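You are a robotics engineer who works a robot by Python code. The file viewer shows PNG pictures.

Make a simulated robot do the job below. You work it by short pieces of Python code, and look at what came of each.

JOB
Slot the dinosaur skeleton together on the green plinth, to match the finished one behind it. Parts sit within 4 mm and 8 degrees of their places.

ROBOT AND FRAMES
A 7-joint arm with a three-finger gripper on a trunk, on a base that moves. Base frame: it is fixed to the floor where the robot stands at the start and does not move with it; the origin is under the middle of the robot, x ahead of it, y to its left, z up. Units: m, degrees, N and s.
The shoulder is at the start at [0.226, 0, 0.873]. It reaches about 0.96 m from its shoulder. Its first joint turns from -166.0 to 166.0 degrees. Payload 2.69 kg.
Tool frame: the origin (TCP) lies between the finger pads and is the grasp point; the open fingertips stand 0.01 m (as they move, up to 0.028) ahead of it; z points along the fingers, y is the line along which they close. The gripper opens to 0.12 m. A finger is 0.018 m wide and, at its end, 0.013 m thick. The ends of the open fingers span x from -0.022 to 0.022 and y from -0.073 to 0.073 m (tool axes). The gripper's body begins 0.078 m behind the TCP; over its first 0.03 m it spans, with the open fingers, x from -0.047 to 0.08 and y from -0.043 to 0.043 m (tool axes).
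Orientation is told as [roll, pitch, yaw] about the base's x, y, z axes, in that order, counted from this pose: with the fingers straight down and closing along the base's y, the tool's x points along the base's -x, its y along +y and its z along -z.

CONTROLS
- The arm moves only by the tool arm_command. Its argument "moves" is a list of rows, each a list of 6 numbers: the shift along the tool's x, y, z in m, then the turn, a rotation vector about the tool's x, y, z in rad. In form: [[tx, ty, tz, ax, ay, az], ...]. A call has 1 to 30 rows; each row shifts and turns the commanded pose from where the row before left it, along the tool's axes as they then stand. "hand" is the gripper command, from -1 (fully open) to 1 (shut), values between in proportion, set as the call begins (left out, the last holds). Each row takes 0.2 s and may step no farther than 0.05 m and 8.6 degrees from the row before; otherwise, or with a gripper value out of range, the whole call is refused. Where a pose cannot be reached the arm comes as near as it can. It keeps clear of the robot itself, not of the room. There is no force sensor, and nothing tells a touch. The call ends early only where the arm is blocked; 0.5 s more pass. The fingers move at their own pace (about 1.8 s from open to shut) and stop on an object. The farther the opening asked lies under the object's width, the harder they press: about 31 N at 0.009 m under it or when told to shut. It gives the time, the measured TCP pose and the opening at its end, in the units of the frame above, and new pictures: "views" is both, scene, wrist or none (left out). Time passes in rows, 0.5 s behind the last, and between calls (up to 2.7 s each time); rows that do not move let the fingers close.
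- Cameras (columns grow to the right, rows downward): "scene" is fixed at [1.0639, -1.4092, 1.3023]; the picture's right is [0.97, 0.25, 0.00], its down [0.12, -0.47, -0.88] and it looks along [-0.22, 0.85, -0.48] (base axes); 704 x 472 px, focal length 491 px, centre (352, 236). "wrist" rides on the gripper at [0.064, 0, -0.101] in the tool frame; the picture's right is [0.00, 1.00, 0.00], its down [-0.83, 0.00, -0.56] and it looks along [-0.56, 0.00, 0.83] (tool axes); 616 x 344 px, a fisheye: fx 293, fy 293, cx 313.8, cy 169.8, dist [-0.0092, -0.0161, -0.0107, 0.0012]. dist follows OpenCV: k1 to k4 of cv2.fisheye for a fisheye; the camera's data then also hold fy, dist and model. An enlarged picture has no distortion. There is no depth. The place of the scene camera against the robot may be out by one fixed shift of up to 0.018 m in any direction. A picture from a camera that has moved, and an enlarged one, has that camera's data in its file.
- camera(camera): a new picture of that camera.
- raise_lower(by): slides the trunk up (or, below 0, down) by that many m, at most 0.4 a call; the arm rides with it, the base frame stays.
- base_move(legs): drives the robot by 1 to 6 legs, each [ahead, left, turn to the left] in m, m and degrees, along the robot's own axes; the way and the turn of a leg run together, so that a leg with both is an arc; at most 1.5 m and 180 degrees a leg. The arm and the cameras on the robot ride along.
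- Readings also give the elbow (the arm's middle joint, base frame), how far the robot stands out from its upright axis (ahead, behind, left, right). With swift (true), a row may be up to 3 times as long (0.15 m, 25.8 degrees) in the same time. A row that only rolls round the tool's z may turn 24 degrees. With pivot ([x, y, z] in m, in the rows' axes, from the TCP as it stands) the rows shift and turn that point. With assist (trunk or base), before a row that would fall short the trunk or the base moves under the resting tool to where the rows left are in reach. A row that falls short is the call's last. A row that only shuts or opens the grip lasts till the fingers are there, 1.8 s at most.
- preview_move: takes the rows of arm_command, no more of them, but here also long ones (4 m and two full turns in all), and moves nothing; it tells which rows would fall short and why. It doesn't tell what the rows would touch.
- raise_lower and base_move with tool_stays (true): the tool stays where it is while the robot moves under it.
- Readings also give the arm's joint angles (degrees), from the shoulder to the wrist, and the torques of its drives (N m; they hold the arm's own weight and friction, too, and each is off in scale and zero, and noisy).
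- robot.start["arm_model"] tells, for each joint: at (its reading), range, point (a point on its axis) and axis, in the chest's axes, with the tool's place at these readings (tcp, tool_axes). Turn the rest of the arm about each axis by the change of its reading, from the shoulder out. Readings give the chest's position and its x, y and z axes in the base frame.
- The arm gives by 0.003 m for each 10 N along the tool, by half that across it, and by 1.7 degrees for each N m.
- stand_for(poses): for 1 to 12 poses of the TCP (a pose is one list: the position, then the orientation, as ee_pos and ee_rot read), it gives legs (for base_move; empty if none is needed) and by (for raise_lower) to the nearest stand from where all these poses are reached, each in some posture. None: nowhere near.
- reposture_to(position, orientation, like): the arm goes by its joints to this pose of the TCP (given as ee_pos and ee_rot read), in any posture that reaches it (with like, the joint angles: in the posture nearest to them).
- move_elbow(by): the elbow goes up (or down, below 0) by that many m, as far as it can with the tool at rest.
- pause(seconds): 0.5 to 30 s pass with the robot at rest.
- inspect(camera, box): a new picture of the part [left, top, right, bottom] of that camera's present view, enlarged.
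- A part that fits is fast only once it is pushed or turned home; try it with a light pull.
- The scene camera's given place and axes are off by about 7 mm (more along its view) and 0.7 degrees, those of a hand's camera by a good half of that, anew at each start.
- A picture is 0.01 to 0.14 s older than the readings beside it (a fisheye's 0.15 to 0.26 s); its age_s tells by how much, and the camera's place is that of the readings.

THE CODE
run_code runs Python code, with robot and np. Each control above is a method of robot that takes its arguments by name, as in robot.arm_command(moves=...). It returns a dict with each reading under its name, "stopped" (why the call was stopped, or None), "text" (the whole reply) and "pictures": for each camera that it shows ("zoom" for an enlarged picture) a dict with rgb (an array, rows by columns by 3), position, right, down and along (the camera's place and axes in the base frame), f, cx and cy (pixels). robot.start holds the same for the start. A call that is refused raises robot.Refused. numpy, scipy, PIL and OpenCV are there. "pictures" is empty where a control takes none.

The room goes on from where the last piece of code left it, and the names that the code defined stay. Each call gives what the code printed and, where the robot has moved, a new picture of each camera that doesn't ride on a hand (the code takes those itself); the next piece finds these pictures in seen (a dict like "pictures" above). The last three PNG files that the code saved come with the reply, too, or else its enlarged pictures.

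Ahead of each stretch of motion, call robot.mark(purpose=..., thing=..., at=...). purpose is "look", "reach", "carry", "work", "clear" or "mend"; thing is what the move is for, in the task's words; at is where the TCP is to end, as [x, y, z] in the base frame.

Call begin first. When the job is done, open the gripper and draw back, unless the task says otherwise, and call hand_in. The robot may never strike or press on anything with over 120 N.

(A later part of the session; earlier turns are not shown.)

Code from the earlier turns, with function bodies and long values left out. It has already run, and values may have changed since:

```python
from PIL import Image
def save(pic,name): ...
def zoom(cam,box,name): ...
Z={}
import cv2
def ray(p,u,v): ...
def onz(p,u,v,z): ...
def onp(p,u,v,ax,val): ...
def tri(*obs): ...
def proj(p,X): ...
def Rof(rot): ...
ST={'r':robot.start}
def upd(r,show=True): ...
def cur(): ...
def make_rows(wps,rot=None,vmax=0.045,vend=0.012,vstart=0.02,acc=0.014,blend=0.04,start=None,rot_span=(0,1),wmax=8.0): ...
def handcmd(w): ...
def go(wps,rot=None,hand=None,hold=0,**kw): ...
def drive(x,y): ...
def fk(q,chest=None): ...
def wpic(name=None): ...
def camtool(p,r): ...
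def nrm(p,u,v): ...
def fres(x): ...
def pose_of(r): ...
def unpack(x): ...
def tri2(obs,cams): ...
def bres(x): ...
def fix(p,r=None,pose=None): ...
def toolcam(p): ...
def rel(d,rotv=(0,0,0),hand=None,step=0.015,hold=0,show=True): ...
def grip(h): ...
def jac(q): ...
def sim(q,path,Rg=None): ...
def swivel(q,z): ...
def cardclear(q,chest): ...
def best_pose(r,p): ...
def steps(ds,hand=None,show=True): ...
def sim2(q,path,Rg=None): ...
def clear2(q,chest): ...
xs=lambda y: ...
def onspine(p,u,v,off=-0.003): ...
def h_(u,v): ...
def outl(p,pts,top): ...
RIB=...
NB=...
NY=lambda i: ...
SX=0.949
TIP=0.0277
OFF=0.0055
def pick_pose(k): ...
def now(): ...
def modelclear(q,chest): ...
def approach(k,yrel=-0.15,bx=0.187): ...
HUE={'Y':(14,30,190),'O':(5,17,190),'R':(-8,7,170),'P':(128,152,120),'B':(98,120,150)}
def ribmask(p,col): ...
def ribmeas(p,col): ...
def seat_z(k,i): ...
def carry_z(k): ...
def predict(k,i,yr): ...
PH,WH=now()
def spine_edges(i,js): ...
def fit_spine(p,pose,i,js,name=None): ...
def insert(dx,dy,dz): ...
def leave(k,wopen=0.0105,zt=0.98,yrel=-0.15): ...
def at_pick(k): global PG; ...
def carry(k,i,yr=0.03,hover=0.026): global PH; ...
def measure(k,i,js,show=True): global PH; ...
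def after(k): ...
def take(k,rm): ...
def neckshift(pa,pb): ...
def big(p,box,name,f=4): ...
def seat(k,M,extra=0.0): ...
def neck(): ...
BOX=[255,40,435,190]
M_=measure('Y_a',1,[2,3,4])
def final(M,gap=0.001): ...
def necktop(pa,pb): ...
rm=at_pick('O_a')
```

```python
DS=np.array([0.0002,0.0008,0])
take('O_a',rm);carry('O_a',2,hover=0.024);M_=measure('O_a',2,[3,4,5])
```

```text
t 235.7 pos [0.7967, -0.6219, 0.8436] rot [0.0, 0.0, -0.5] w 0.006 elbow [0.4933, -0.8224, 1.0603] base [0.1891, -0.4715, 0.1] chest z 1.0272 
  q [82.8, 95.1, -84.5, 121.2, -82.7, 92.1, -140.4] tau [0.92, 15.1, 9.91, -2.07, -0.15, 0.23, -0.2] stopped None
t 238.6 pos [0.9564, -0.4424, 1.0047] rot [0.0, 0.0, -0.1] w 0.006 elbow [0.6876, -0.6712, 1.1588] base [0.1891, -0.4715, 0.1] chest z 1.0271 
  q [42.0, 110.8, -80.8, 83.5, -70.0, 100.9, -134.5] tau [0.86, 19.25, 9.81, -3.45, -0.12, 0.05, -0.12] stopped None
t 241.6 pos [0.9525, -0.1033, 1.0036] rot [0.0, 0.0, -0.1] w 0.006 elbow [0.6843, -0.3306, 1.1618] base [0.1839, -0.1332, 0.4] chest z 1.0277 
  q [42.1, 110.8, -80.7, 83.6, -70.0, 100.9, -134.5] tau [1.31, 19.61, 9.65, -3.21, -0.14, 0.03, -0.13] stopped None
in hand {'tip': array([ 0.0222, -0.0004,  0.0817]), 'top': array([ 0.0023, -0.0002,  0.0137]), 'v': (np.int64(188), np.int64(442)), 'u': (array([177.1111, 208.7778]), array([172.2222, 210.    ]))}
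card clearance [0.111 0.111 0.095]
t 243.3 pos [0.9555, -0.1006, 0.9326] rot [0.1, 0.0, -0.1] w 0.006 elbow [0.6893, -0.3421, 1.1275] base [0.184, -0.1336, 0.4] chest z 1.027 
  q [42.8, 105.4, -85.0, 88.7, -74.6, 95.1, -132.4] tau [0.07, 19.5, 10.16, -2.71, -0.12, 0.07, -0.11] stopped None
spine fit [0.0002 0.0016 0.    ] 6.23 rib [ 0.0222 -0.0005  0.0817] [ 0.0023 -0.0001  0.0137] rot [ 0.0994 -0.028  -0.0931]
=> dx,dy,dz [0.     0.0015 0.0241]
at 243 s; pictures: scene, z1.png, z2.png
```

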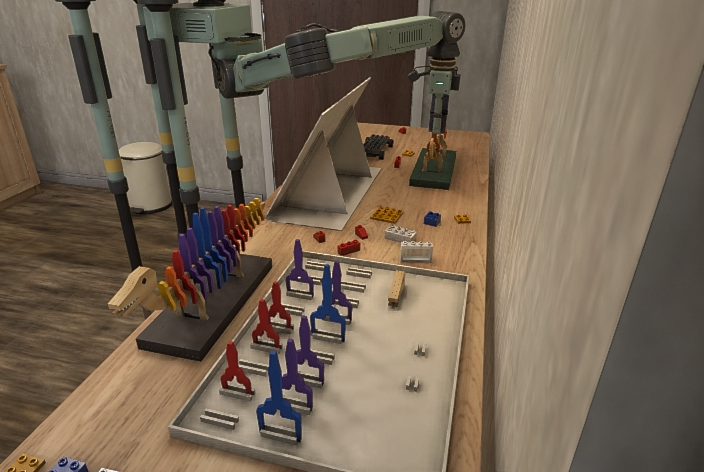

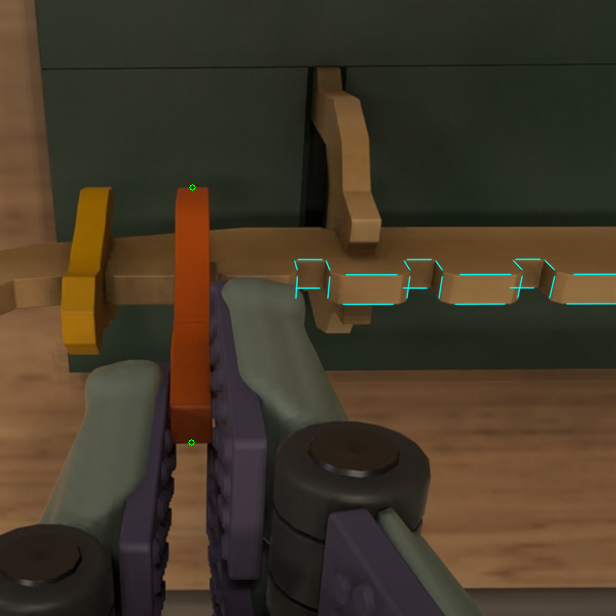

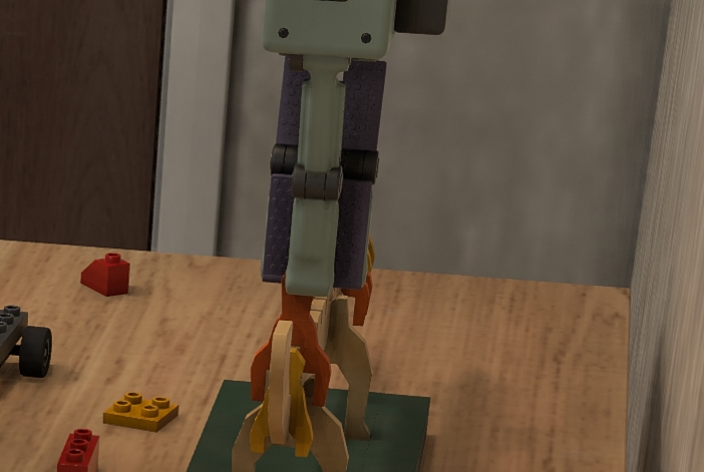

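```python
def quick(k,i,js):
    c=RIB[k[0]];P,_=now();p=robot.inspect(camera='wrist',box=BOX)['pictures']['zoom']
    d,scv,img,w=fit_spine(p,P,i,js);rm=ribmeas(p,k[0]);tip=P[0]+P[1]@rm['tip'];top=P[0]+P[1]@rm['top']
    f=c['web']/c['H'];M=(SX+d[0]-tip[0]-c['leg'],NY(i)+d[1]-top[1]*(1-f)-tip[1]*f,P[0][2]-seat_z(k,i))
    print('  fit',d,round(scv,2),'M',np.round(M,4),'tip',rm['tip']);return M,scv,img,rm
def place(k,i,js,M,gap=0.001,xb=0.0):
    r0=ribmeas(Z['p'],k[0]);tau0=ST['r']['joint torques'][1]
    assert abs(M[0])<0.004 and abs(M[1])<0.004
    M=(M[0]+xb,M[1],M[2])
    if max(abs(M[0]),abs(M[1]))>0.0007:
        dz=M[2]-0.017
        steps([[M[0]*0.7,M[1]*0.7,-dz*0.3],[M[0]*0.3,M[1]*0.3,-dz*0.4],[0,0,-dz*0.3],[0,0,0],[0,0,0]],show=False)
        M,scv,img,rm=quick(k,i,js);M=(M[0]+xb,M[1],M[2])
        if not(scv>4.3 and max(abs(M[0]),abs(M[1]))<0.0015): Image.fromarray(img).save('z3.png');raise AssertionError('mouth')
    r=final(M,gap)
    M,scv,img,rm=quick(k,i,js);Image.fromarray(img).save('z3.png')
    assert scv>4.3 and max(abs(M[0]),abs(M[1]))<0.0016 and np.abs(rm['tip']-r0['tip']).max()<0.001 and r['joint torques'][1]-tau0>-3 and r['stopped'] is None
place('O_a',2,[3,4,5],M_);leave('O_a',wopen=0.0100)
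Z['c1']=zoom('scene',[385,85,502,163],'z2.png')
approach('R_c');rm=at_pick('R_c')
```

```text
fit [-0.001   0.0015  0.    ] 5.91 M [0.0004 0.0003 0.0168] tip [ 0.0222 -0.0005  0.0817]
t 246.1 pos [0.9565, -0.0996, 0.9085] rot [0.1, 0.0, -0.1] w 0.006 elbow [0.6907, -0.3442, 1.1153] base [0.1841, -0.1336, 0.4] chest z 1.027 
  q [42.8, 103.8, -86.6, 89.8, -76.2, 93.4, -131.8] tau [0.52, 20.33, 10.29, -2.65, -0.05, 0.16, -0.19] stopped None
  fit [0.0008 0.002  0.    ] 5.21 M [-0.0002  0.0003  0.0013] tip [ 0.0222 -0.0006  0.0817]
t 248.7 pos [0.9207, -0.2826, 0.9799] rot [0.1, 0.0, -0.1] w 0.0097 elbow [0.5973, -0.422, 1.1336] base [0.1841, -0.1336, 0.4] chest z 1.027 
  q [63.1, 106.0, -78.3, 88.6, -73.8, 101.6, -150.9] tau [-0.02, 19.93, 9.76, -2.73, -0.1, 0.23, -0.11] stopped None
t 253.1 pos [0.9173, -0.8239, 0.9788] rot [0.0, 0.0, -0.7] w 0.0097 elbow [0.5931, -0.9623, 1.1318] base [0.1815, -0.667, -0.4] chest z 1.0268 
  q [63.1, 106.1, -78.3, 88.6, -73.8, 101.6, -150.8] tau [0.15, 19.59, 9.82, -2.71, -0.03, 0.14, -0.13] stopped None
model clearance [0.217 0.161] [  82.3249   97.3253  -82.1063  120.2293  -79.644    93.0297 -140.9363]
t 255.3 pos [0.7944, -0.8174, 0.868] rot [0.0, 0.1, -0.7] w 0.023 elbow [0.4919, -1.0136, 1.0739] base [0.1815, -0.6669, -0.4] chest z 1.0269 
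  q [81.7, 96.9, -81.8, 120.2, -79.8, 93.5, -140.4] tau [0.15, 15.88, 9.91, -2.09, -0.06, 0.15, -0.11] stopped None
[0.0008 0.0013 0.0005] {'tip': array([ 0.0252, -0.0015,  0.1057]), 'top': array([ 0.0048, -0.0009,  0.0117]), 'v': (np.int64(78), np.int64(391)), 'u': (array([282.4444, 312.7778]), array([274., 315.]))}
at 255 s; pictures: scene, z3.png, z2.png, z1.png
```

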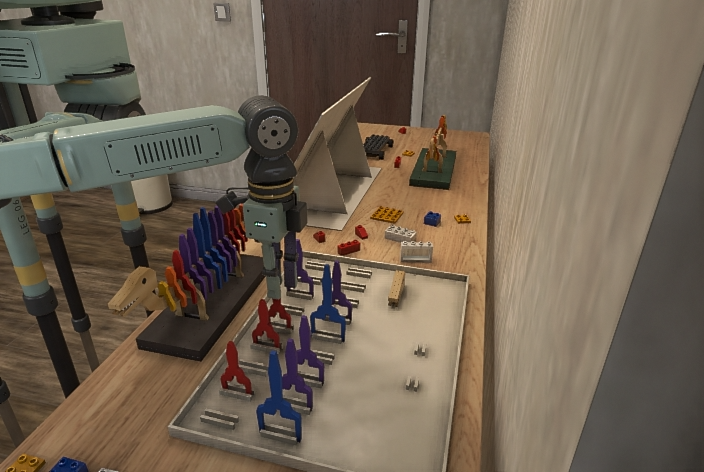

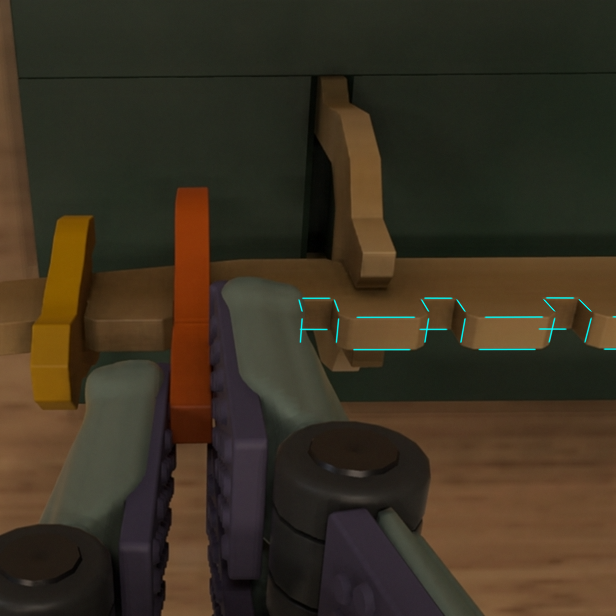

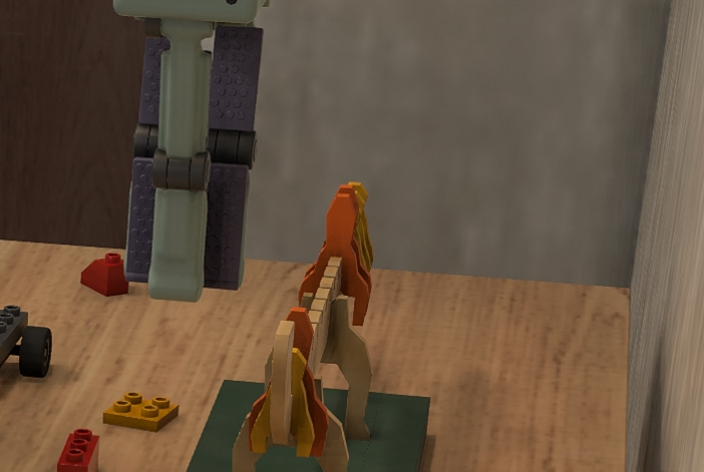

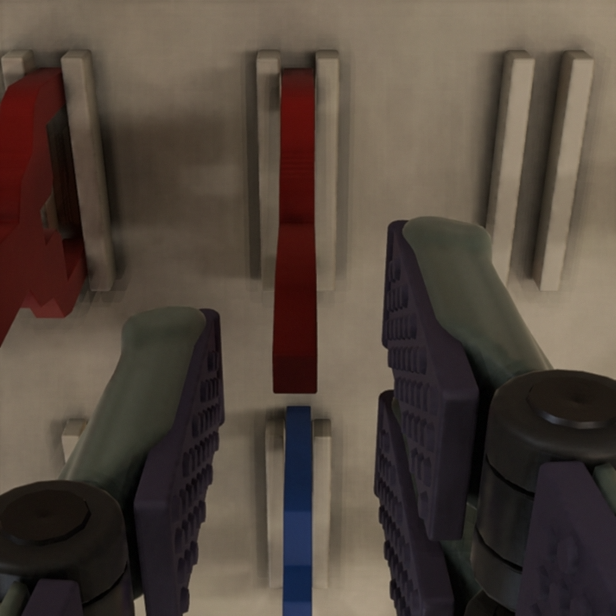

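```python
RIB['R']['leg']=0.0198;RIB['P']['leg']=0.0238;RIB['B']['leg']=0.027
def take(k,rm):
    ey=(rm['tip'][1]+0.0005+rm['top'][1]+0.0001)/2;ex=-(rm['top'][0]+0.0029-OFF)
    assert abs(ey)<0.004 and abs(ex)<0.005,(ex,ey)
    if abs(ey)>0.0009 or abs(ex)>0.002: steps([[ex,ey,0],[0,0,0],[0,0,0]],hand=1)
    else: grip(1)
    assert 0.004<ST['r']['grip_width']<0.008
def span(k,P):
    "leg span and centre of the held rib in the scene picture"
    c=RIB[k[0]];hs=fix(Z['ps']);M=ribmask(Z['ps'],k[0]);yy=P[0][1]-0.0035
    zt_=P[0][2]-TIP+c['dep']-c['H']-0.003
    for dz in (0.004,0.012):
        e=[]
        for s_ in(-1,1):
            q=proj(hs,[P[0][0]-OFF+s_*c['leg'],yy,zt_+dz])[0];v=int(round(q[1]));u0=int(q[0])-12;u=np.nonzero(M[v,u0:u0+25])[0]+u0
            if len(u):e.append(onp(hs,u[0]-0.5,v,1,yy) if s_<0 else onp(hs,u[-1]+0.5,v,1,yy+0.006))
        if len(e)==2:print('span',dz,'centre',round((e[0][0]+e[1][0])/2,4),'half',round((e[1][0]-e[0][0])/2,4))
DS=np.array([0.0001,0.0014,0]);BOX=[255,20,435,190]
take('R_c',rm);carry('R_c',3,hover=0.024);M_=measure('R_c',3,[4,5,6]);span('R_c',PH)
```

```text
t 256.0 pos [0.7906, -0.8183, 0.8694] rot [0.0, 0.0, -0.7] w 0.0063 elbow [0.4902, -1.0152, 1.0764] base [0.1815, -0.6669, -0.4] chest z 1.0268 
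  q [82.1, 96.9, -81.7, 120.4, -79.7, 93.5, -140.6] tau [0.34, 15.58, 9.66, -2.28, -0.03, 0.18, -0.14] stopped None
t 258.9 pos [0.9496, -0.6365, 1.0265] rot [0.2, 0.2, -0.3] w 0.0063 elbow [0.6755, -0.8573, 1.1756] base [0.1815, -0.6669, -0.4] chest z 1.0259 
  q [40.8, 113.5, -80.8, 81.0, -67.5, 102.0, -135.6] tau [0.8, 19.03, 9.75, -3.5, -0.11, 0.06, -0.09] stopped None
t 263.6 pos [0.953, -0.0829, 1.027] rot [0.3, 0.2, 0.2] w 0.0063 elbow [0.6801, -0.3039, 1.176] base [0.1849, -0.1159, 0.0] chest z 1.0261 
  q [40.9, 113.5, -80.7, 81.1, -67.5, 102.0, -135.6] tau [0.79, 19.62, 9.69, -3.42, -0.14, 0.02, -0.1] stopped None
in hand {'tip': array([ 0.0245, -0.0007,  0.1057]), 'top': array([ 0.0071, -0.0002,  0.0117]), 'v': (np.int64(196), np.int64(458)), 'u': (array([178.1111, 205.    ]), array([173.2222, 208.1111]))}
card clearance [0.121 0.121 0.107]
t 265.2 pos [0.956, -0.0772, 0.9468] rot [0.3, 0.2, 0.2] w 0.0063 elbow [0.6869, -0.3193, 1.1361] base [0.185, -0.116, 0.0] chest z 1.0261 
  q [42.0, 107.5, -85.1, 87.9, -72.3, 95.3, -132.7] tau [0.56, 19.94, 10.06, -3.13, -0.03, 0.18, -0.19] stopped None
spine fit [0.001  0.0019 0.    ] 6.45 rib [ 0.0245 -0.0007  0.1057] [ 0.0014 -0.0001  0.0117] rot [0.2649 0.1672 0.2379]
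=> dx,dy,dz [-0.0005  0.0007  0.0249]
span 0.004 centre 0.9511 half 0.0202
span 0.012 centre 0.9511 half 0.0209
at 265 s; pictures: scene, z1.png, z2.png
```

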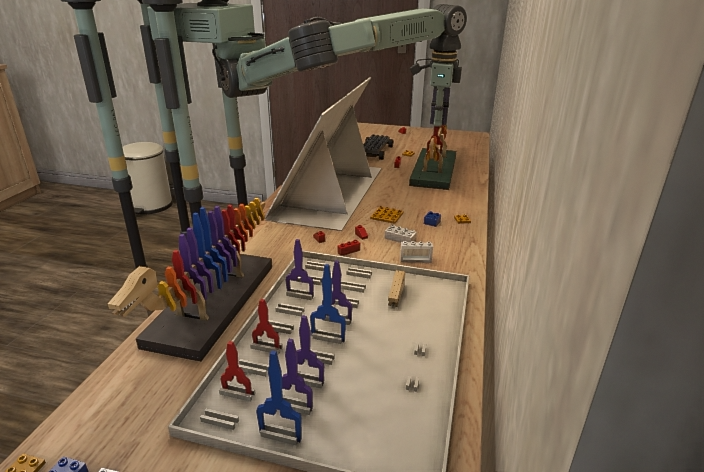

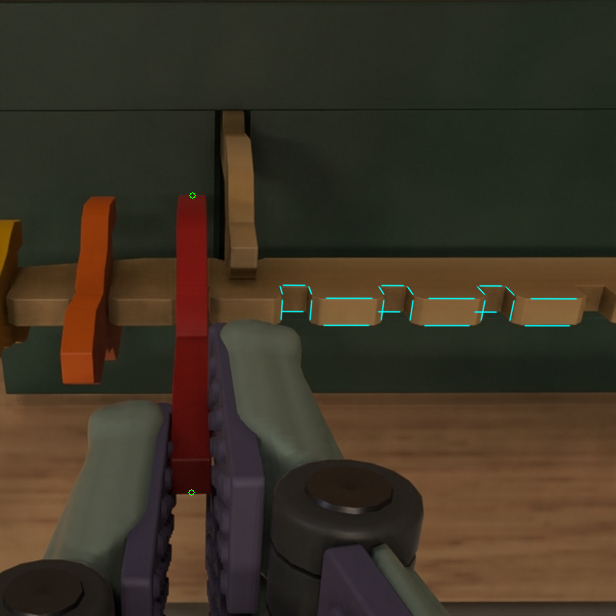

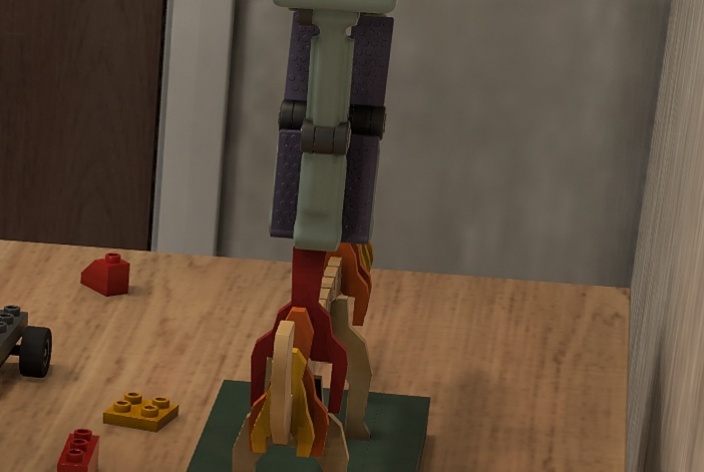

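```python
place('R_c',3,[4,5,6],M_,gap=0.0005,xb=-0.0003);leave('R_c',wopen=0.0105)
Z['c1']=zoom('scene',[385,85,502,163],'z2.png')
approach('R_b');rm=at_pick('R_b')
```

```text
fit [-0.0002  0.0004  0.    ] 6.36 M [ 0.0004 -0.0005  0.0158] tip [ 0.0245 -0.0007  0.1057]
t 268.0 pos [0.9548, -0.0774, 0.9233] rot [0.3, 0.2, 0.2] w 0.0063 elbow [0.6925, -0.3227, 1.1285] base [0.185, -0.116, 0.0] chest z 1.0261 
  q [42.2, 105.8, -86.5, 89.3, -73.8, 93.5, -132.1] tau [0.71, 19.28, 9.63, -2.89, -0.13, 0.14, -0.17] stopped None
  fit [0.0009 0.0013 0.    ] 6.0 M [0.0003 0.0003 0.0015] tip [ 0.0245 -0.0008  0.1057]
t 270.8 pos [0.9192, -0.2658, 0.9805] rot [-0.5, -0.2, -0.7] w 0.0107 elbow [0.5955, -0.4045, 1.1391] base [0.185, -0.116, 0.0] chest z 1.0254 
  q [63.5, 108.2, -79.9, 89.4, -72.1, 99.9, -150.2] tau [0.14, 19.59, 9.83, -3.19, -0.12, 0.23, -0.11] stopped None
t 275.7 pos [0.9226, -0.8635, 0.9802] rot [-0.5, -0.2, -0.7] w 0.0107 elbow [0.5984, -1.0062, 1.1417] base [0.1879, -0.718, 0.3] chest z 1.0254 
  q [63.5, 108.2, -79.9, 89.4, -72.1, 99.9, -150.2] tau [0.21, 18.84, 9.7, -3.11, 0.0, 0.12, -0.19] stopped None
model clearance [0.228 0.168] [  83.3452  100.0527  -83.1846  121.2997  -78.3199   90.7189 -140.6214]
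t 277.9 pos [0.7929, -0.8678, 0.8684] rot [-0.4, 0.0, -0.7] w 0.023 elbow [0.4908, -1.0638, 1.0911] base [0.1879, -0.7176, 0.3] chest z 1.0251 
  q [83.4, 100.1, -82.9, 121.1, -77.9, 91.0, -140.9] tau [0.56, 15.07, 9.54, -2.42, -0.11, 0.08, -0.09] stopped None
[ 0.     -0.0002  0.0004] {'tip': array([0.0238, 0.0003, 0.1057]), 'top': array([0.003 , 0.0006, 0.0117]), 'v': (np.int64(85), np.int64(403)), 'u': (array([289., 324.]), array([285.    , 326.6667]))}
at 278 s; pictures: scene, z3.png, z2.png, z1.png
```

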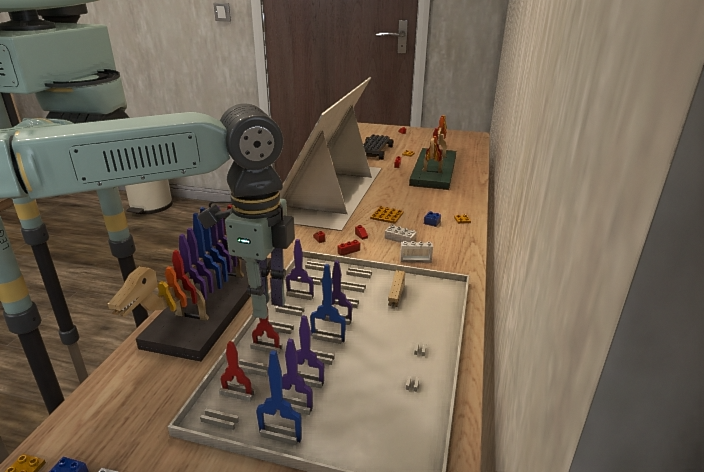

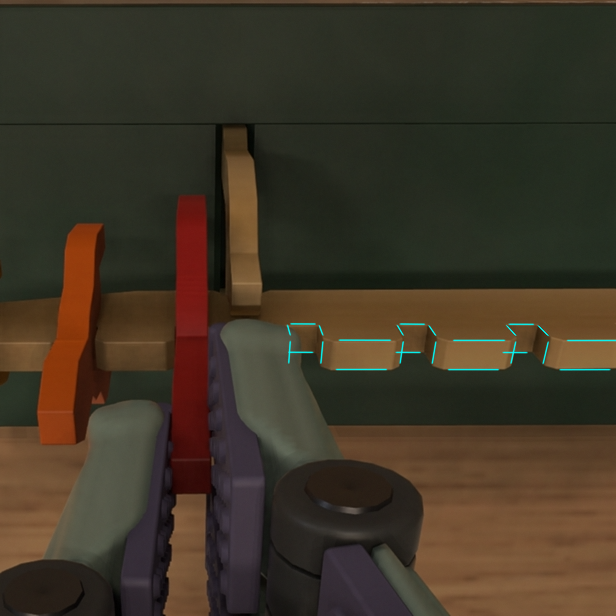

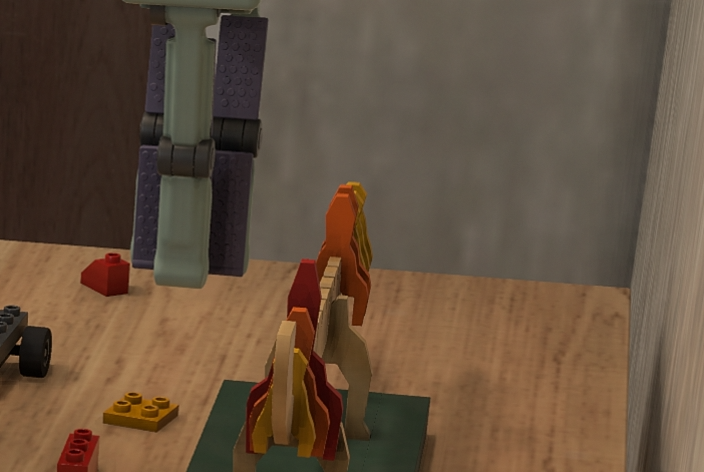

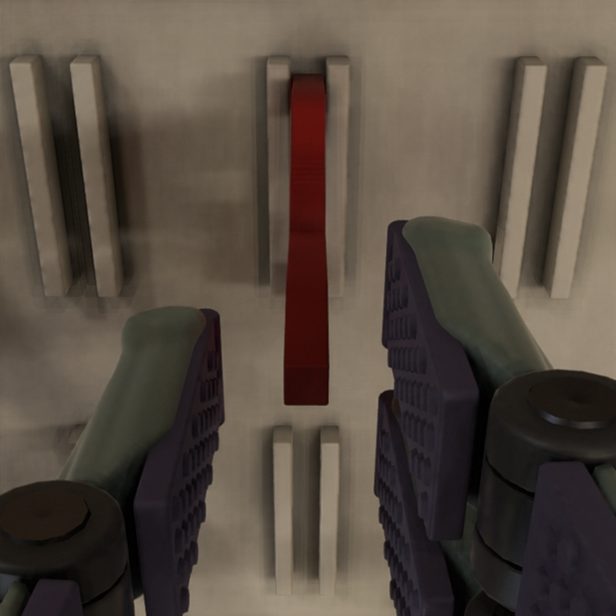

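```python
def best_yr(k,i):
    for yr in (0.2,0.12,0.06):
        cl=predict(k,i,yr)[0]
        if cl[1]>0.105 and cl[2]>0.09:return yr
    return 0.03
DS=np.array([-0.0002,-0.0003,0]);BOX=[200,20,380,190]
take('R_b',rm);yr=best_yr('R_b',11);print('yr',yr);carry('R_b',11,yr=yr,hover=0.024);M_=measure('R_b',11,[8,9,10]);span('R_b',PH)
```

```text
t 279.3 pos [0.7929, -0.8677, 0.8683] rot [-0.3, 0.0, -0.7] w 0.006 elbow [0.4908, -1.0638, 1.0911] base [0.1879, -0.7176, 0.3] chest z 1.0251 
  q [83.4, 100.1, -82.9, 121.1, -77.9, 90.9, -140.9] tau [0.6, 14.75, 9.62, -2.46, -0.11, 0.15, -0.16] stopped None
yr 0.06
t 282.4 pos [0.9544, -0.6582, 1.0269] rot [0.3, 0.0, -0.1] w 0.006 elbow [0.6863, -0.8924, 1.1853] base [0.1879, -0.7176, 0.3] chest z 1.0261 
  q [38.7, 115.1, -82.5, 80.9, -65.7, 100.4, -133.6] tau [0.6, 19.03, 9.63, -3.65, -0.09, 0.0, -0.13] stopped None
t 288.6 pos [0.9577, 0.0943, 1.0272] rot [0.3, 0.0, -0.2] w 0.006 elbow [0.6913, -0.1378, 1.1815] base [0.1877, 0.0382, -0.1] chest z 1.025 
  q [38.7, 115.1, -82.5, 80.9, -65.7, 100.4, -133.5] tau [0.62, 19.01, 9.53, -3.85, -0.02, 0.13, -0.15] stopped None
in hand {'tip': array([ 0.026 , -0.0006,  0.1057]), 'top': array([ 0.0027, -0.0001,  0.0117]), 'v': (np.int64(186), np.int64(483)), 'u': (array([380.3333, 407.7778]), array([375.    , 411.2222]))}
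card clearance [0.123 0.123 0.112]
t 290.2 pos [0.9551, 0.0974, 0.9428] rot [0.2, 0.1, -0.3] w 0.006 elbow [0.7007, -0.1538, 1.1444] base [0.1877, 0.0381, -0.1] chest z 1.025 
  q [40.2, 109.1, -86.8, 88.9, -70.9, 93.3, -129.9] tau [0.07, 19.56, 10.03, -3.37, -0.1, 0.21, -0.12] stopped None
spine fit [-0.0004 -0.0012  0.    ] 6.11 rib [ 0.026  -0.0007  0.1057] [ 0.0027 -0.0001  0.0117] rot [ 0.1447 -0.0567 -0.2188]
=> dx,dy,dz [-0.0002 -0.0007  0.025 ]
span 0.004 centre 0.9492 half 0.0212
span 0.012 centre 0.9502 half 0.0209
at 290 s; pictures: scene, z1.png, z2.png
```

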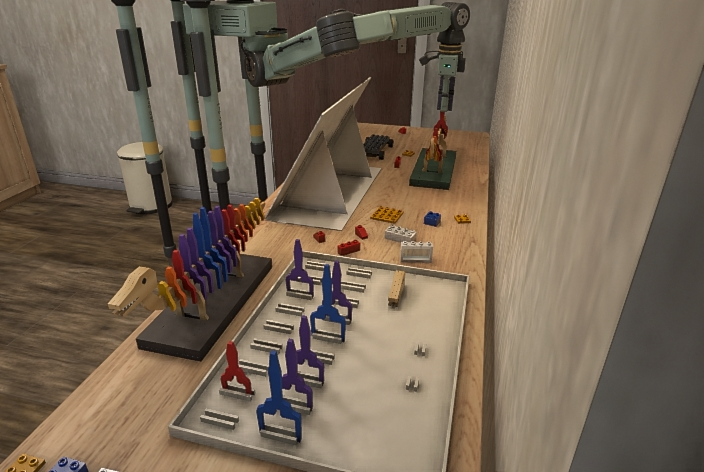

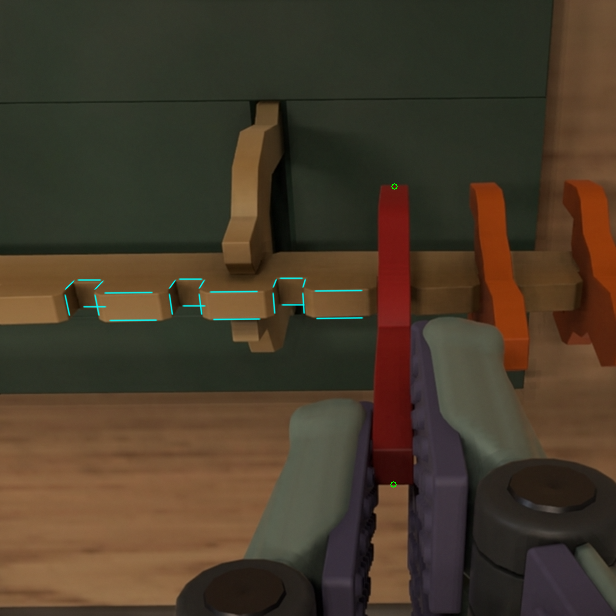

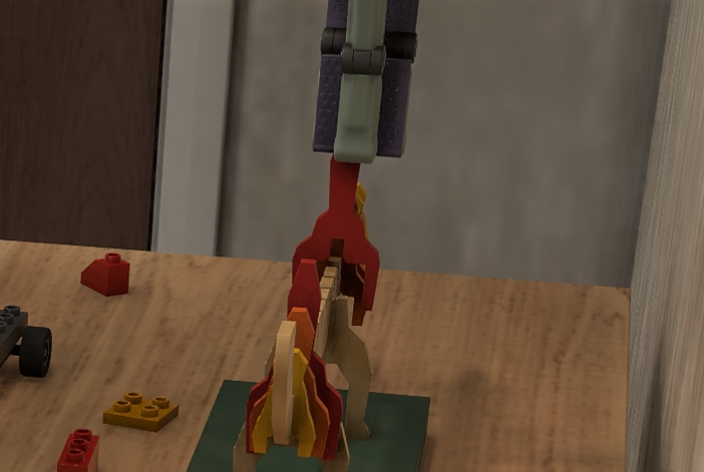

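```python
place('R_b',11,[8,9,10],(M_[0]-0.0004,M_[1]-0.00005,M_[2]),gap=0.001,xb=-0.0002);leave('R_b',wopen=0.0102)
Z['c1']=zoom('scene',[385,85,502,163],'z2.png')
approach('R_a');rm=at_pick('R_a')
```

```text
fit [ 0.0004 -0.001   0.    ] 5.85 M [0.0011 0.0009 0.0167] tip [ 0.026  -0.0007  0.1057]
t 293.0 pos [0.9545, 0.0983, 0.9182] rot [-0.1, -0.2, -0.2] w 0.006 elbow [0.7028, -0.1559, 1.1359] base [0.1877, 0.0381, -0.1] chest z 1.025 
  q [40.3, 107.5, -88.4, 90.4, -72.5, 91.5, -129.2] tau [0.73, 19.13, 9.73, -3.25, -0.18, 0.09, -0.16] stopped None
  fit [-0.0003 -0.      0.    ] 6.0 M [0.0001 0.0001 0.0001] tip [ 0.026  -0.0008  0.1057]
t 295.7 pos [0.9215, -0.1139, 0.9801] rot [-0.1, 0.3, -0.2] w 0.01 elbow [0.5962, -0.2536, 1.1484] base [0.1877, 0.0381, -0.1] chest z 1.024 
  q [64.1, 109.1, -80.7, 89.4, -70.6, 99.2, -151.4] tau [0.4, 19.33, 9.64, -3.45, -0.13, 0.08, -0.09] stopped None
t 302.6 pos [0.9206, -0.969, 0.9802] rot [-0.1, 0.2, -0.3] w 0.01 elbow [0.5965, -1.1068, 1.1458] base [0.1872, -0.8145, -0.1] chest z 1.024 
  q [64.0, 109.2, -80.7, 89.3, -70.6, 99.2, -151.3] tau [0.16, 19.18, 9.9, -3.19, -0.05, 0.11, -0.14] stopped None
model clearance [0.234 0.196] [  83.7101  101.5271  -83.6618  121.7138  -76.7861   89.4265 -141.1681]
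t 304.7 pos [0.792, -0.9667, 0.867] rot [-0.1, 0.2, -0.3] w 0.0228 elbow [0.4889, -1.1657, 1.1007] base [0.1872, -0.8143, -0.1] chest z 1.0259 
  q [83.3, 101.3, -83.8, 121.7, -77.1, 89.5, -140.8] tau [0.59, 15.06, 9.72, -2.4, -0.04, 0.09, -0.13] stopped None
[ 0.0007 -0.0002 -0.0009] {'tip': array([ 0.024 , -0.001 ,  0.1057]), 'top': array([ 0.004 , -0.0005,  0.0117]), 'v': (np.int64(84), np.int64(396)), 'u': (array([283., 317.]), array([278., 318.]))}
at 305 s; pictures: scene, z3.png, z2.png, z1.png
```

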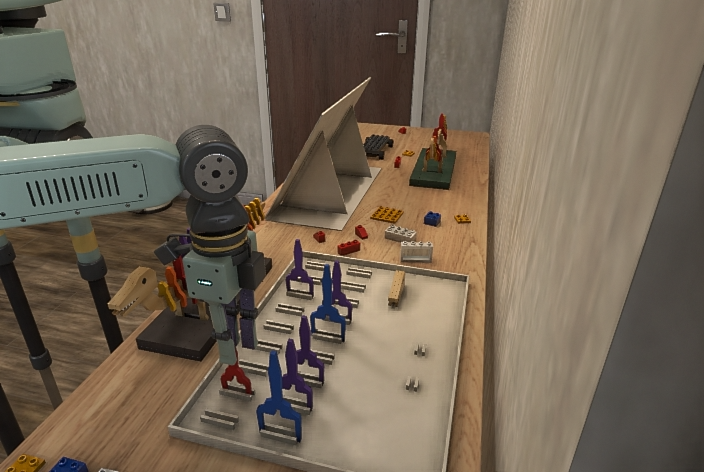

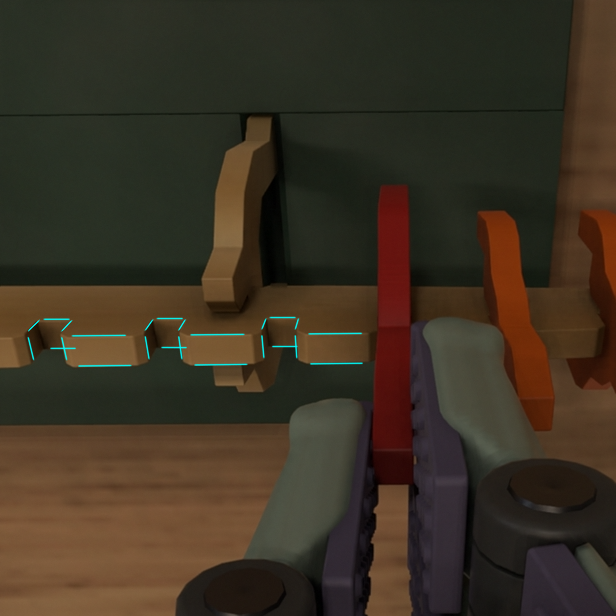

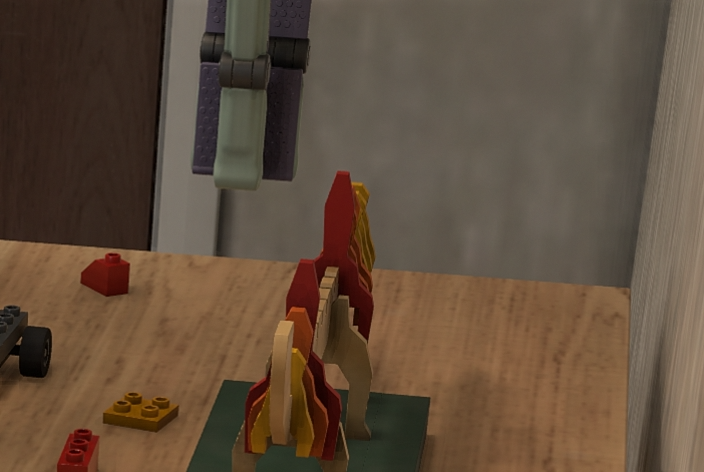

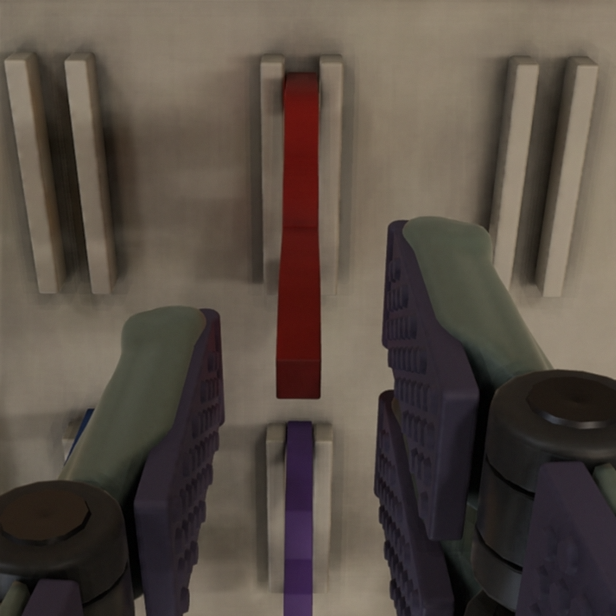

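```python
DS=np.array([-0.0002,-0.0006,0])
take('R_a',rm);yr=best_yr('R_a',10);print('yr',yr);carry('R_a',10,yr=yr,hover=0.024);M_=measure('R_a',10,[7,8,9])
```

```text
t 305.7 pos [0.792, -0.9657, 0.8695] rot [-0.1, 0.1, -0.9] w 0.0058 elbow [0.4932, -1.1649, 1.0979] base [0.1872, -0.8143, -0.1] chest z 1.0259 
  q [83.3, 101.4, -83.7, 121.7, -77.0, 89.5, -140.3] tau [0.41, 14.97, 9.26, -2.59, -0.03, 0.16, -0.14] stopped None
yr 0.06
t 308.8 pos [0.9548, -0.754, 1.0267] rot [0.1, 0.0, 0.1] w 0.0058 elbow [0.6958, -0.9877, 1.1797] base [0.1872, -0.8144, -0.1] chest z 1.0235 
  q [37.6, 114.4, -81.4, 81.1, -66.7, 101.4, -132.6] tau [0.78, 19.55, 9.61, -3.37, 0.0, 0.02, -0.13] stopped None
t 315.4 pos [0.9546, 0.0717, 1.0278] rot [0.0, 0.0, 0.3] w 0.0058 elbow [0.6937, -0.1661, 1.176] base [0.1906, 0.0017, 0.1] chest z 1.0241 
  q [37.6, 114.4, -81.4, 81.1, -66.7, 101.4, -132.6] tau [0.47, 19.29, 9.28, -3.95, -0.07, 0.18, -0.14] stopped None
in hand {'tip': array([ 0.0262, -0.0008,  0.1057]), 'top': array([ 0.0032, -0.0001,  0.0117]), 'v': (np.int64(185), np.int64(480)), 'u': (array([379.2222, 407.    ]), array([374.6667, 411.2222]))}
card clearance [0.115 0.115 0.107]
t 317.1 pos [0.9562, 0.0755, 0.9412] rot [0.0, 0.0, 0.3] w 0.0058 elbow [0.7022, -0.1787, 1.1384] base [0.1906, 0.0014, 0.1] chest z 1.0238 
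  q [38.7, 108.3, -85.9, 88.3, -71.8, 94.4, -129.4] tau [0.97, 18.83, 9.79, -3.12, -0.07, 0.03, -0.2] stopped None
spine fit [ 0.0005 -0.0014  0.    ] 6.48 rib [ 0.026  -0.0008  0.1057] [ 0.0032 -0.0001  0.0117] rot [-0.0261 -0.0165  0.2731]
=> dx,dy,dz [ 0.0001 -0.0001  0.0231]
at 317 s; pictures: scene, z1.png, z2.png
```

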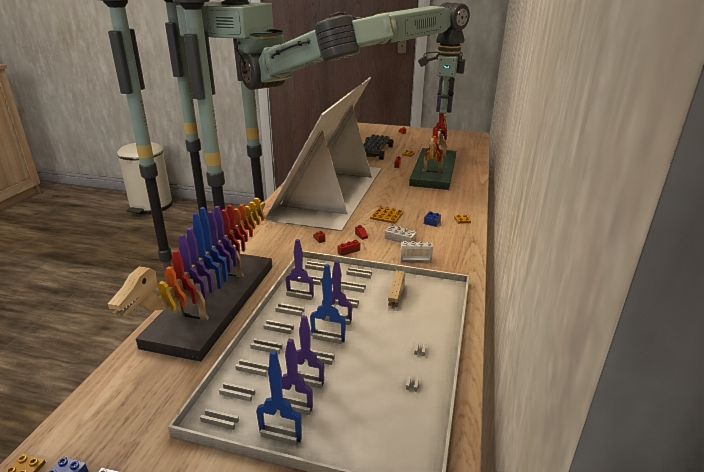

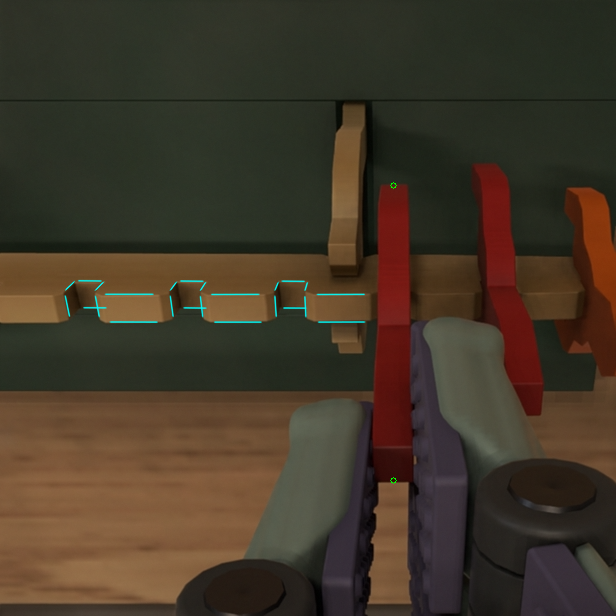

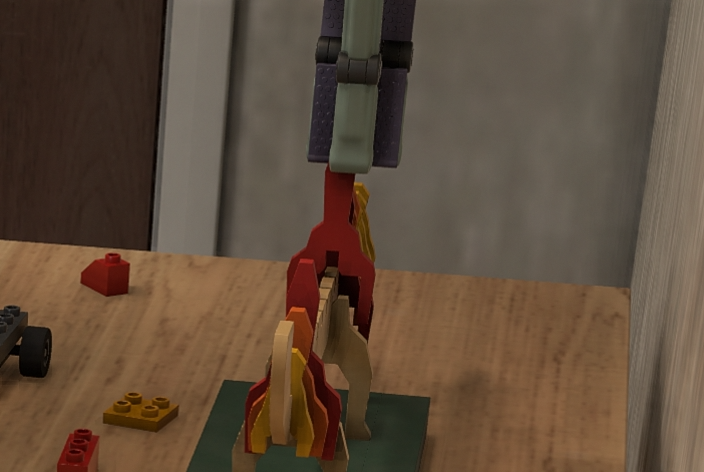

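```python
w=fix(Z['p'],pose=PH);e=onz(w,542,398,NB[11]+0.056);gapn=e[1]-0.006-(PH[0][1]+0.016);print('gap to neighbour',gapn);assert gapn>0.001
place('R_a',10,[7,8,9],M_,gap=0.0008);leave('R_a',wopen=0.0097)
Z['c1']=zoom('scene',[385,85,502,163],'z2.png')
approach('P_d');rm=at_pick('P_d')
```

```text
gap to neighbour 0.0028381948836880416
t 319.4 pos [0.9543, 0.076, 0.9213] rot [0.0, 0.0, 0.3] w 0.0058 elbow [0.7075, -0.183, 1.1283] base [0.1906, 0.0014, 0.1] chest z 1.0238 
  q [39.1, 106.7, -87.3, 89.8, -73.3, 92.7, -128.8] tau [0.48, 19.39, 9.7, -3.04, -0.03, 0.12, -0.16] stopped None
  fit [ 0.0004 -0.0011  0.    ] 5.99 M [0.0011 0.0001 0.0022] tip [ 0.0262 -0.0008  0.1057]
t 322.0 pos [0.9189, -0.1472, 0.979] rot [0.2, 0.3, -0.6] w 0.0099 elbow [0.595, -0.2881, 1.1407] base [0.1906, 0.0014, 0.1] chest z 1.0235 
  q [64.4, 108.0, -79.5, 89.6, -71.5, 100.3, -150.9] tau [0.54, 18.42, 9.51, -3.41, -0.14, 0.18, -0.2] stopped None
t 327.1 pos [0.9152, -0.7708, 0.9792] rot [0.1, 0.4, -0.6] w 0.0099 elbow [0.5908, -0.9096, 1.1402] base [0.1811, -0.6188, -0.2] chest z 1.0243 
  q [64.3, 108.0, -79.6, 89.6, -71.6, 100.3, -150.8] tau [0.08, 19.11, 10.16, -3.16, 0.03, 0.09, -0.19] stopped None
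model clearance [0.191 0.183] [  70.707   101.8643  -84.2589  103.1755  -76.9207   93.0492 -146.0039]
t 328.8 pos [0.8771, -0.7701, 0.8912] rot [-0.1, 0.1, -0.6] w 0.0227 elbow [0.5605, -0.938, 1.1011] base [0.1811, -0.6183, -0.2] chest z 1.0244 
  q [71.0, 101.7, -83.9, 103.5, -77.2, 93.2, -145.9] tau [-0.19, 17.34, 10.06, -2.64, -0.09, 0.07, -0.15] stopped None
Traceback (most recent call last):
  File "code96", line 5, in <module>
    approach('P_d');rm=at_pick('P_d')
                       ~~~~~~~^^^^^^^
  File "code64", line 5, in at_pick
    PG,WG=now();Z['g']=zoom('wrist',[265,40,365,215],'z1.png');rm=ribmeas(Z['g'],k[0]);print(PG[0]-pick_pose(k),rm);return rm
                                                                  ~~~~~~~^^^^^^^^^^^^^
  File "code58", line 18, in ribmeas
    a_,b_=mid(v0+10),mid(v1-10)
          ~~~^^^^^^^
  File "code58", line 17, in mid
    u=[(np.nonzero(M[k])[0][[0,-1]]) for k in range(v-4,v+5)];return np.mean(u,0)
        ~~~~~~~~~~~~~~~~~~~^^^^^^^^
IndexError: index 0 is out of bounds for axis 0 with size 0
at 329 s; pictures: scene, z3.png, z2.png, z1.png
```

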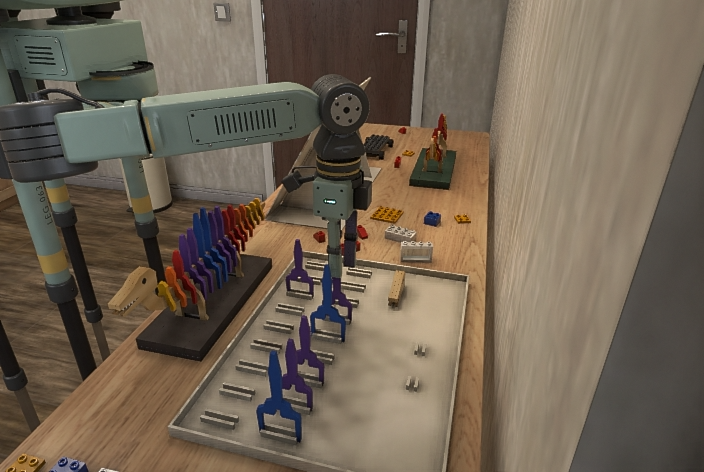

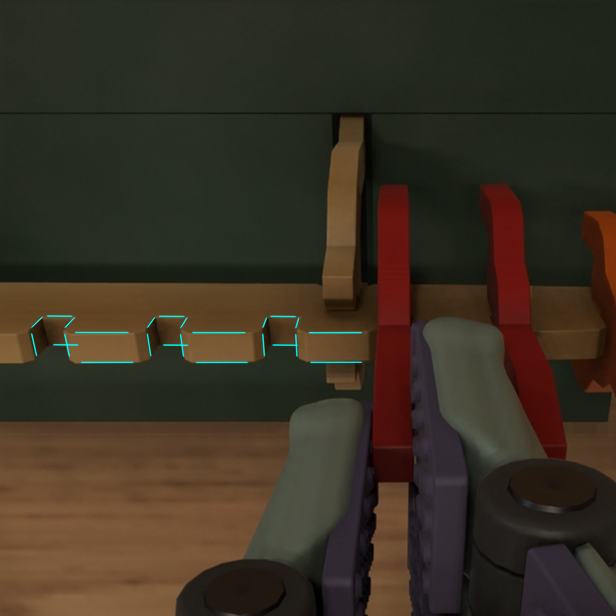

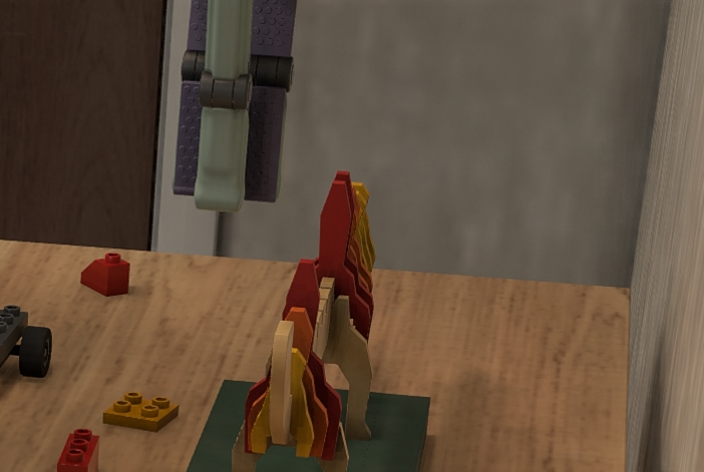

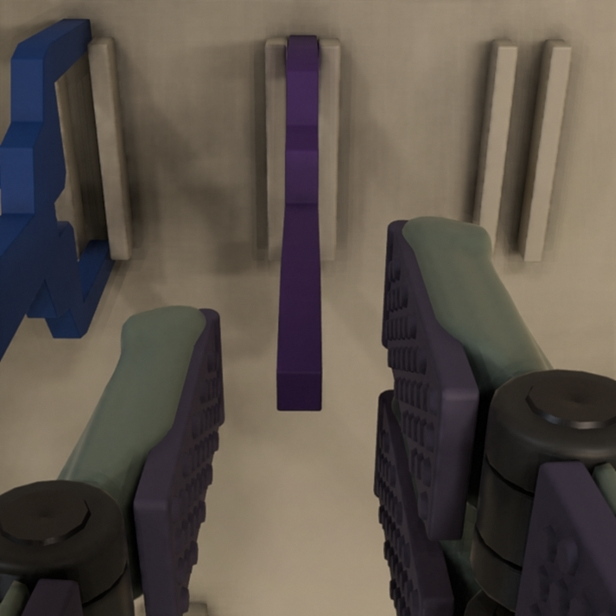

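```python
hsv=cv2.cvtColor(cv2.GaussianBlur(Z['g']['rgb'].astype(np.uint8),(0,0),0.8),cv2.COLOR_RGB2HSV)
for uv in [(302,42),(302,60),(302,100),(302,140),(302,180),(300,260),(300,340),(300,395),(400,300),(450,450),(210,330),(160,550),(30,80),(15,180),(65,320)]:print(uv,hsv[uv[1],uv[0]])
HUE['P']=(128,165,85);HUE['B']=(98,122,110)
print(ribmeas(Z['g'],'P'))
```

```text
(302, 42) [143  78  59]
(302, 60) [140 116  66]
(302, 100) [138 121  78]
(302, 140) [139 129  65]
(302, 180) [139 113  68]
(300, 260) [139 121  59]
(300, 340) [138 125  55]
(300, 395) [138 139  44]
(400, 300) [141  44  41]
(450, 450) [143  43  47]
(210, 330) [158  46  44]
(160, 550) [146  44  46]
(30, 80) [112 150  92]
(15, 180) [111 153  95]
(65, 320) [109 155  61]
{'tip': array([ 0.0273, -0.0007,  0.1297]), 'top': array([ 0.0022, -0.0004,  0.0117]), 'v': (np.int64(45), np.int64(408)), 'u': (array([287.7778, 317.    ]), array([278., 319.]))}
at 329 s; pictures: none, as the robot has not moved
```

```python
rm=ribmeas(Z['g'],'P');BOX=[200,10,380,190]
take('P_d',rm);yr=best_yr('P_d',9);print('yr',yr);carry('P_d',9,yr=yr,hover=0.024);M_=measure('P_d',9,[6,7,8]);span('P_d',PH)
```

```text
t 329.8 pos [0.8773, -0.77, 0.8911] rot [-0.1, 0.1, -0.6] w 0.0061 elbow [0.5612, -0.9396, 1.0994] base [0.1811, -0.6183, -0.2] chest z 1.0244 
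  q [71.0, 101.7, -83.9, 103.5, -77.2, 93.2, -145.9] tau [0.61, 17.73, 10.3, -2.52, -0.05, 0.12, -0.16] stopped None
yr 0.06
t 332.7 pos [0.9486, -0.5576, 1.0517] rot [-0.2, -0.1, -0.1] w 0.0061 elbow [0.6853, -0.7868, 1.1907] base [0.1811, -0.6183, -0.2] chest z 1.0241 
  q [37.9, 116.8, -80.8, 78.9, -65.0, 103.1, -133.9] tau [0.81, 18.82, 9.41, -3.6, -0.02, 0.07, -0.14] stopped None
t 337.7 pos [0.9494, 0.0565, 1.051] rot [-0.2, -0.1, 0.4] w 0.0061 elbow [0.6878, -0.1756, 1.1892] base [0.1846, -0.0145, 0.4] chest z 1.0235 
  q [38.0, 116.8, -80.8, 78.9, -65.0, 103.1, -133.9] tau [0.91, 19.11, 9.23, -3.94, -0.02, 0.13, -0.14] stopped None
in hand {'tip': array([ 0.0288, -0.001 ,  0.1297]), 'top': array([0.0015, 0.0001, 0.0117]), 'v': (np.int64(178), np.int64(508)), 'u': (array([381.4444, 405.    ]), array([377.4444, 412.    ]))}
card clearance [0.128 0.128 0.12 ]
t 339.4 pos [0.9546, 0.0529, 0.9599] rot [-0.1, -0.1, 0.4] w 0.0061 elbow [0.6957, -0.1937, 1.1477] base [0.1846, -0.0147, 0.4] chest z 1.0235 
  q [40.0, 110.0, -85.3, 86.9, -70.4, 95.5, -131.1] tau [0.5, 19.26, 10.22, -3.53, -0.06, 0.12, -0.2] stopped None
spine fit [ 0.0005 -0.0002  0.    ] 6.8 rib [ 0.0288 -0.001   0.1297] [0.0017 0.0001 0.0117] rot [-0.088  -0.1344  0.4275]
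=> dx,dy,dz [0.0003 0.0013 0.0239]
span 0.012 centre 0.95 half 0.0244
at 339 s; pictures: scene, z1.png, z2.png
```

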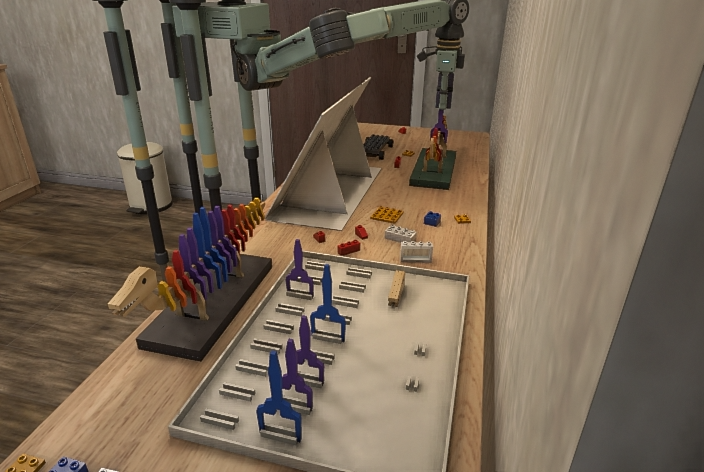

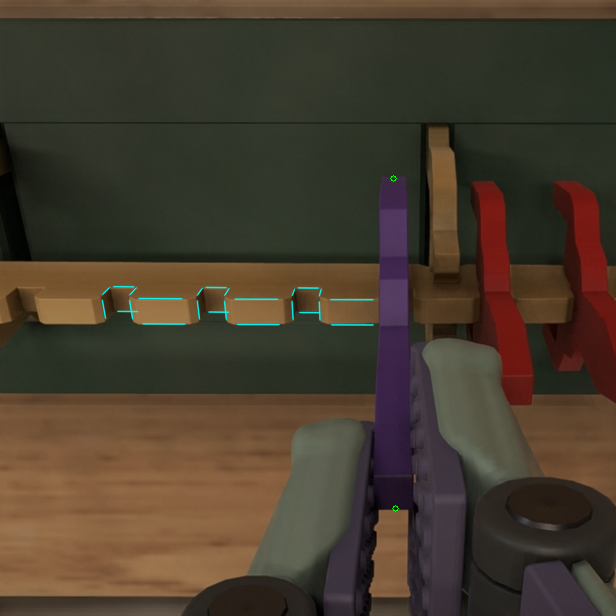

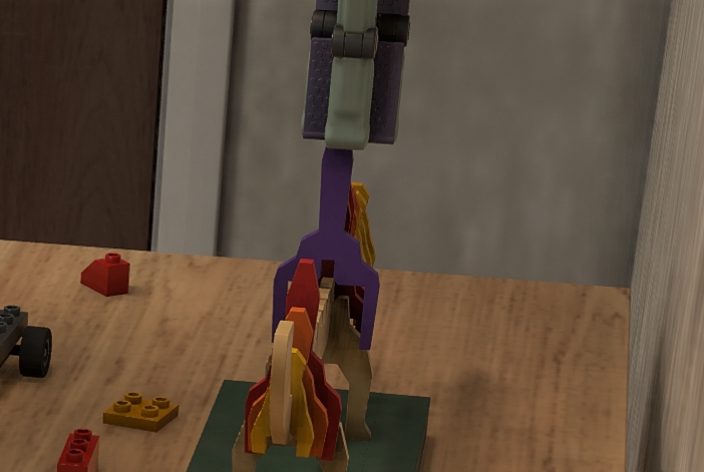

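```python
place('P_d',9,[6,7,8],M_,gap=0.0003);leave('P_d',wopen=0.0105)
Z['c1']=zoom('scene',[385,85,502,163],'z2.png')
approach('P_a');rm=at_pick('P_a')
```

```text
fit [-0.0006 -0.0009  0.    ] 6.69 M [ 0.0007 -0.0005  0.0165] tip [ 0.0288 -0.001   0.1297]
t 342.4 pos [0.9554, 0.0555, 0.9374] rot [-0.2, 0.1, -0.1] w 0.0061 elbow [0.6998, -0.2, 1.1375] base [0.1846, -0.0147, 0.4] chest z 1.0236 
  q [40.0, 108.3, -86.7, 88.3, -71.8, 93.7, -130.0] tau [0.44, 18.98, 9.34, -3.28, -0.22, -0.05, -0.12] stopped None
  fit [0.0012 0.0008 0.    ] 6.51 M [ 0.001  -0.0005  0.002 ] tip [ 0.0288 -0.001   0.1297]
t 345.3 pos [0.9204, -0.1658, 0.984] rot [0.2, 0.0, -0.5] w 0.0107 elbow [0.5912, -0.2972, 1.1445] base [0.1846, -0.0147, 0.4] chest z 1.0239 
  q [64.5, 108.4, -79.7, 87.8, -71.5, 100.3, -152.3] tau [0.74, 19.05, 9.57, -2.95, -0.15, 0.12, -0.12] stopped None
t 349.9 pos [0.924, -0.7246, 0.9859] rot [0.2, 0.0, -0.6] w 0.0107 elbow [0.5942, -0.854, 1.145] base [0.1891, -0.5682, 0.6] chest z 1.0249 
  q [64.5, 108.4, -79.7, 87.8, -71.6, 100.4, -152.2] tau [0.15, 19.47, 9.84, -2.9, -0.01, 0.12, -0.16] stopped None
model clearance [0.224 0.173] [  83.8475  101.6748  -80.4506  119.805   -75.0553   92.2322 -141.6396]
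t 351.9 pos [0.7935, -0.7201, 0.8909] rot [0.1, 0.1, -0.6] w 0.0226 elbow [0.4885, -0.9114, 1.1023] base [0.1891, -0.5679, 0.6] chest z 1.0221 
  q [84.4, 101.8, -80.3, 119.8, -74.9, 92.3, -142.3] tau [0.85, 14.98, 9.78, -2.72, -0.09, 0.06, -0.1] stopped None
[-0.0012  0.0005 -0.001 ] {'tip': array([ 0.0267, -0.0009,  0.1297]), 'top': array([ 0.0029, -0.0002,  0.0117]), 'v': (np.int64(48), np.int64(403)), 'u': (array([287.7778, 315.    ]), array([279.4444, 320.    ]))}
at 352 s; pictures: scene, z3.png, z2.png, z1.png
```

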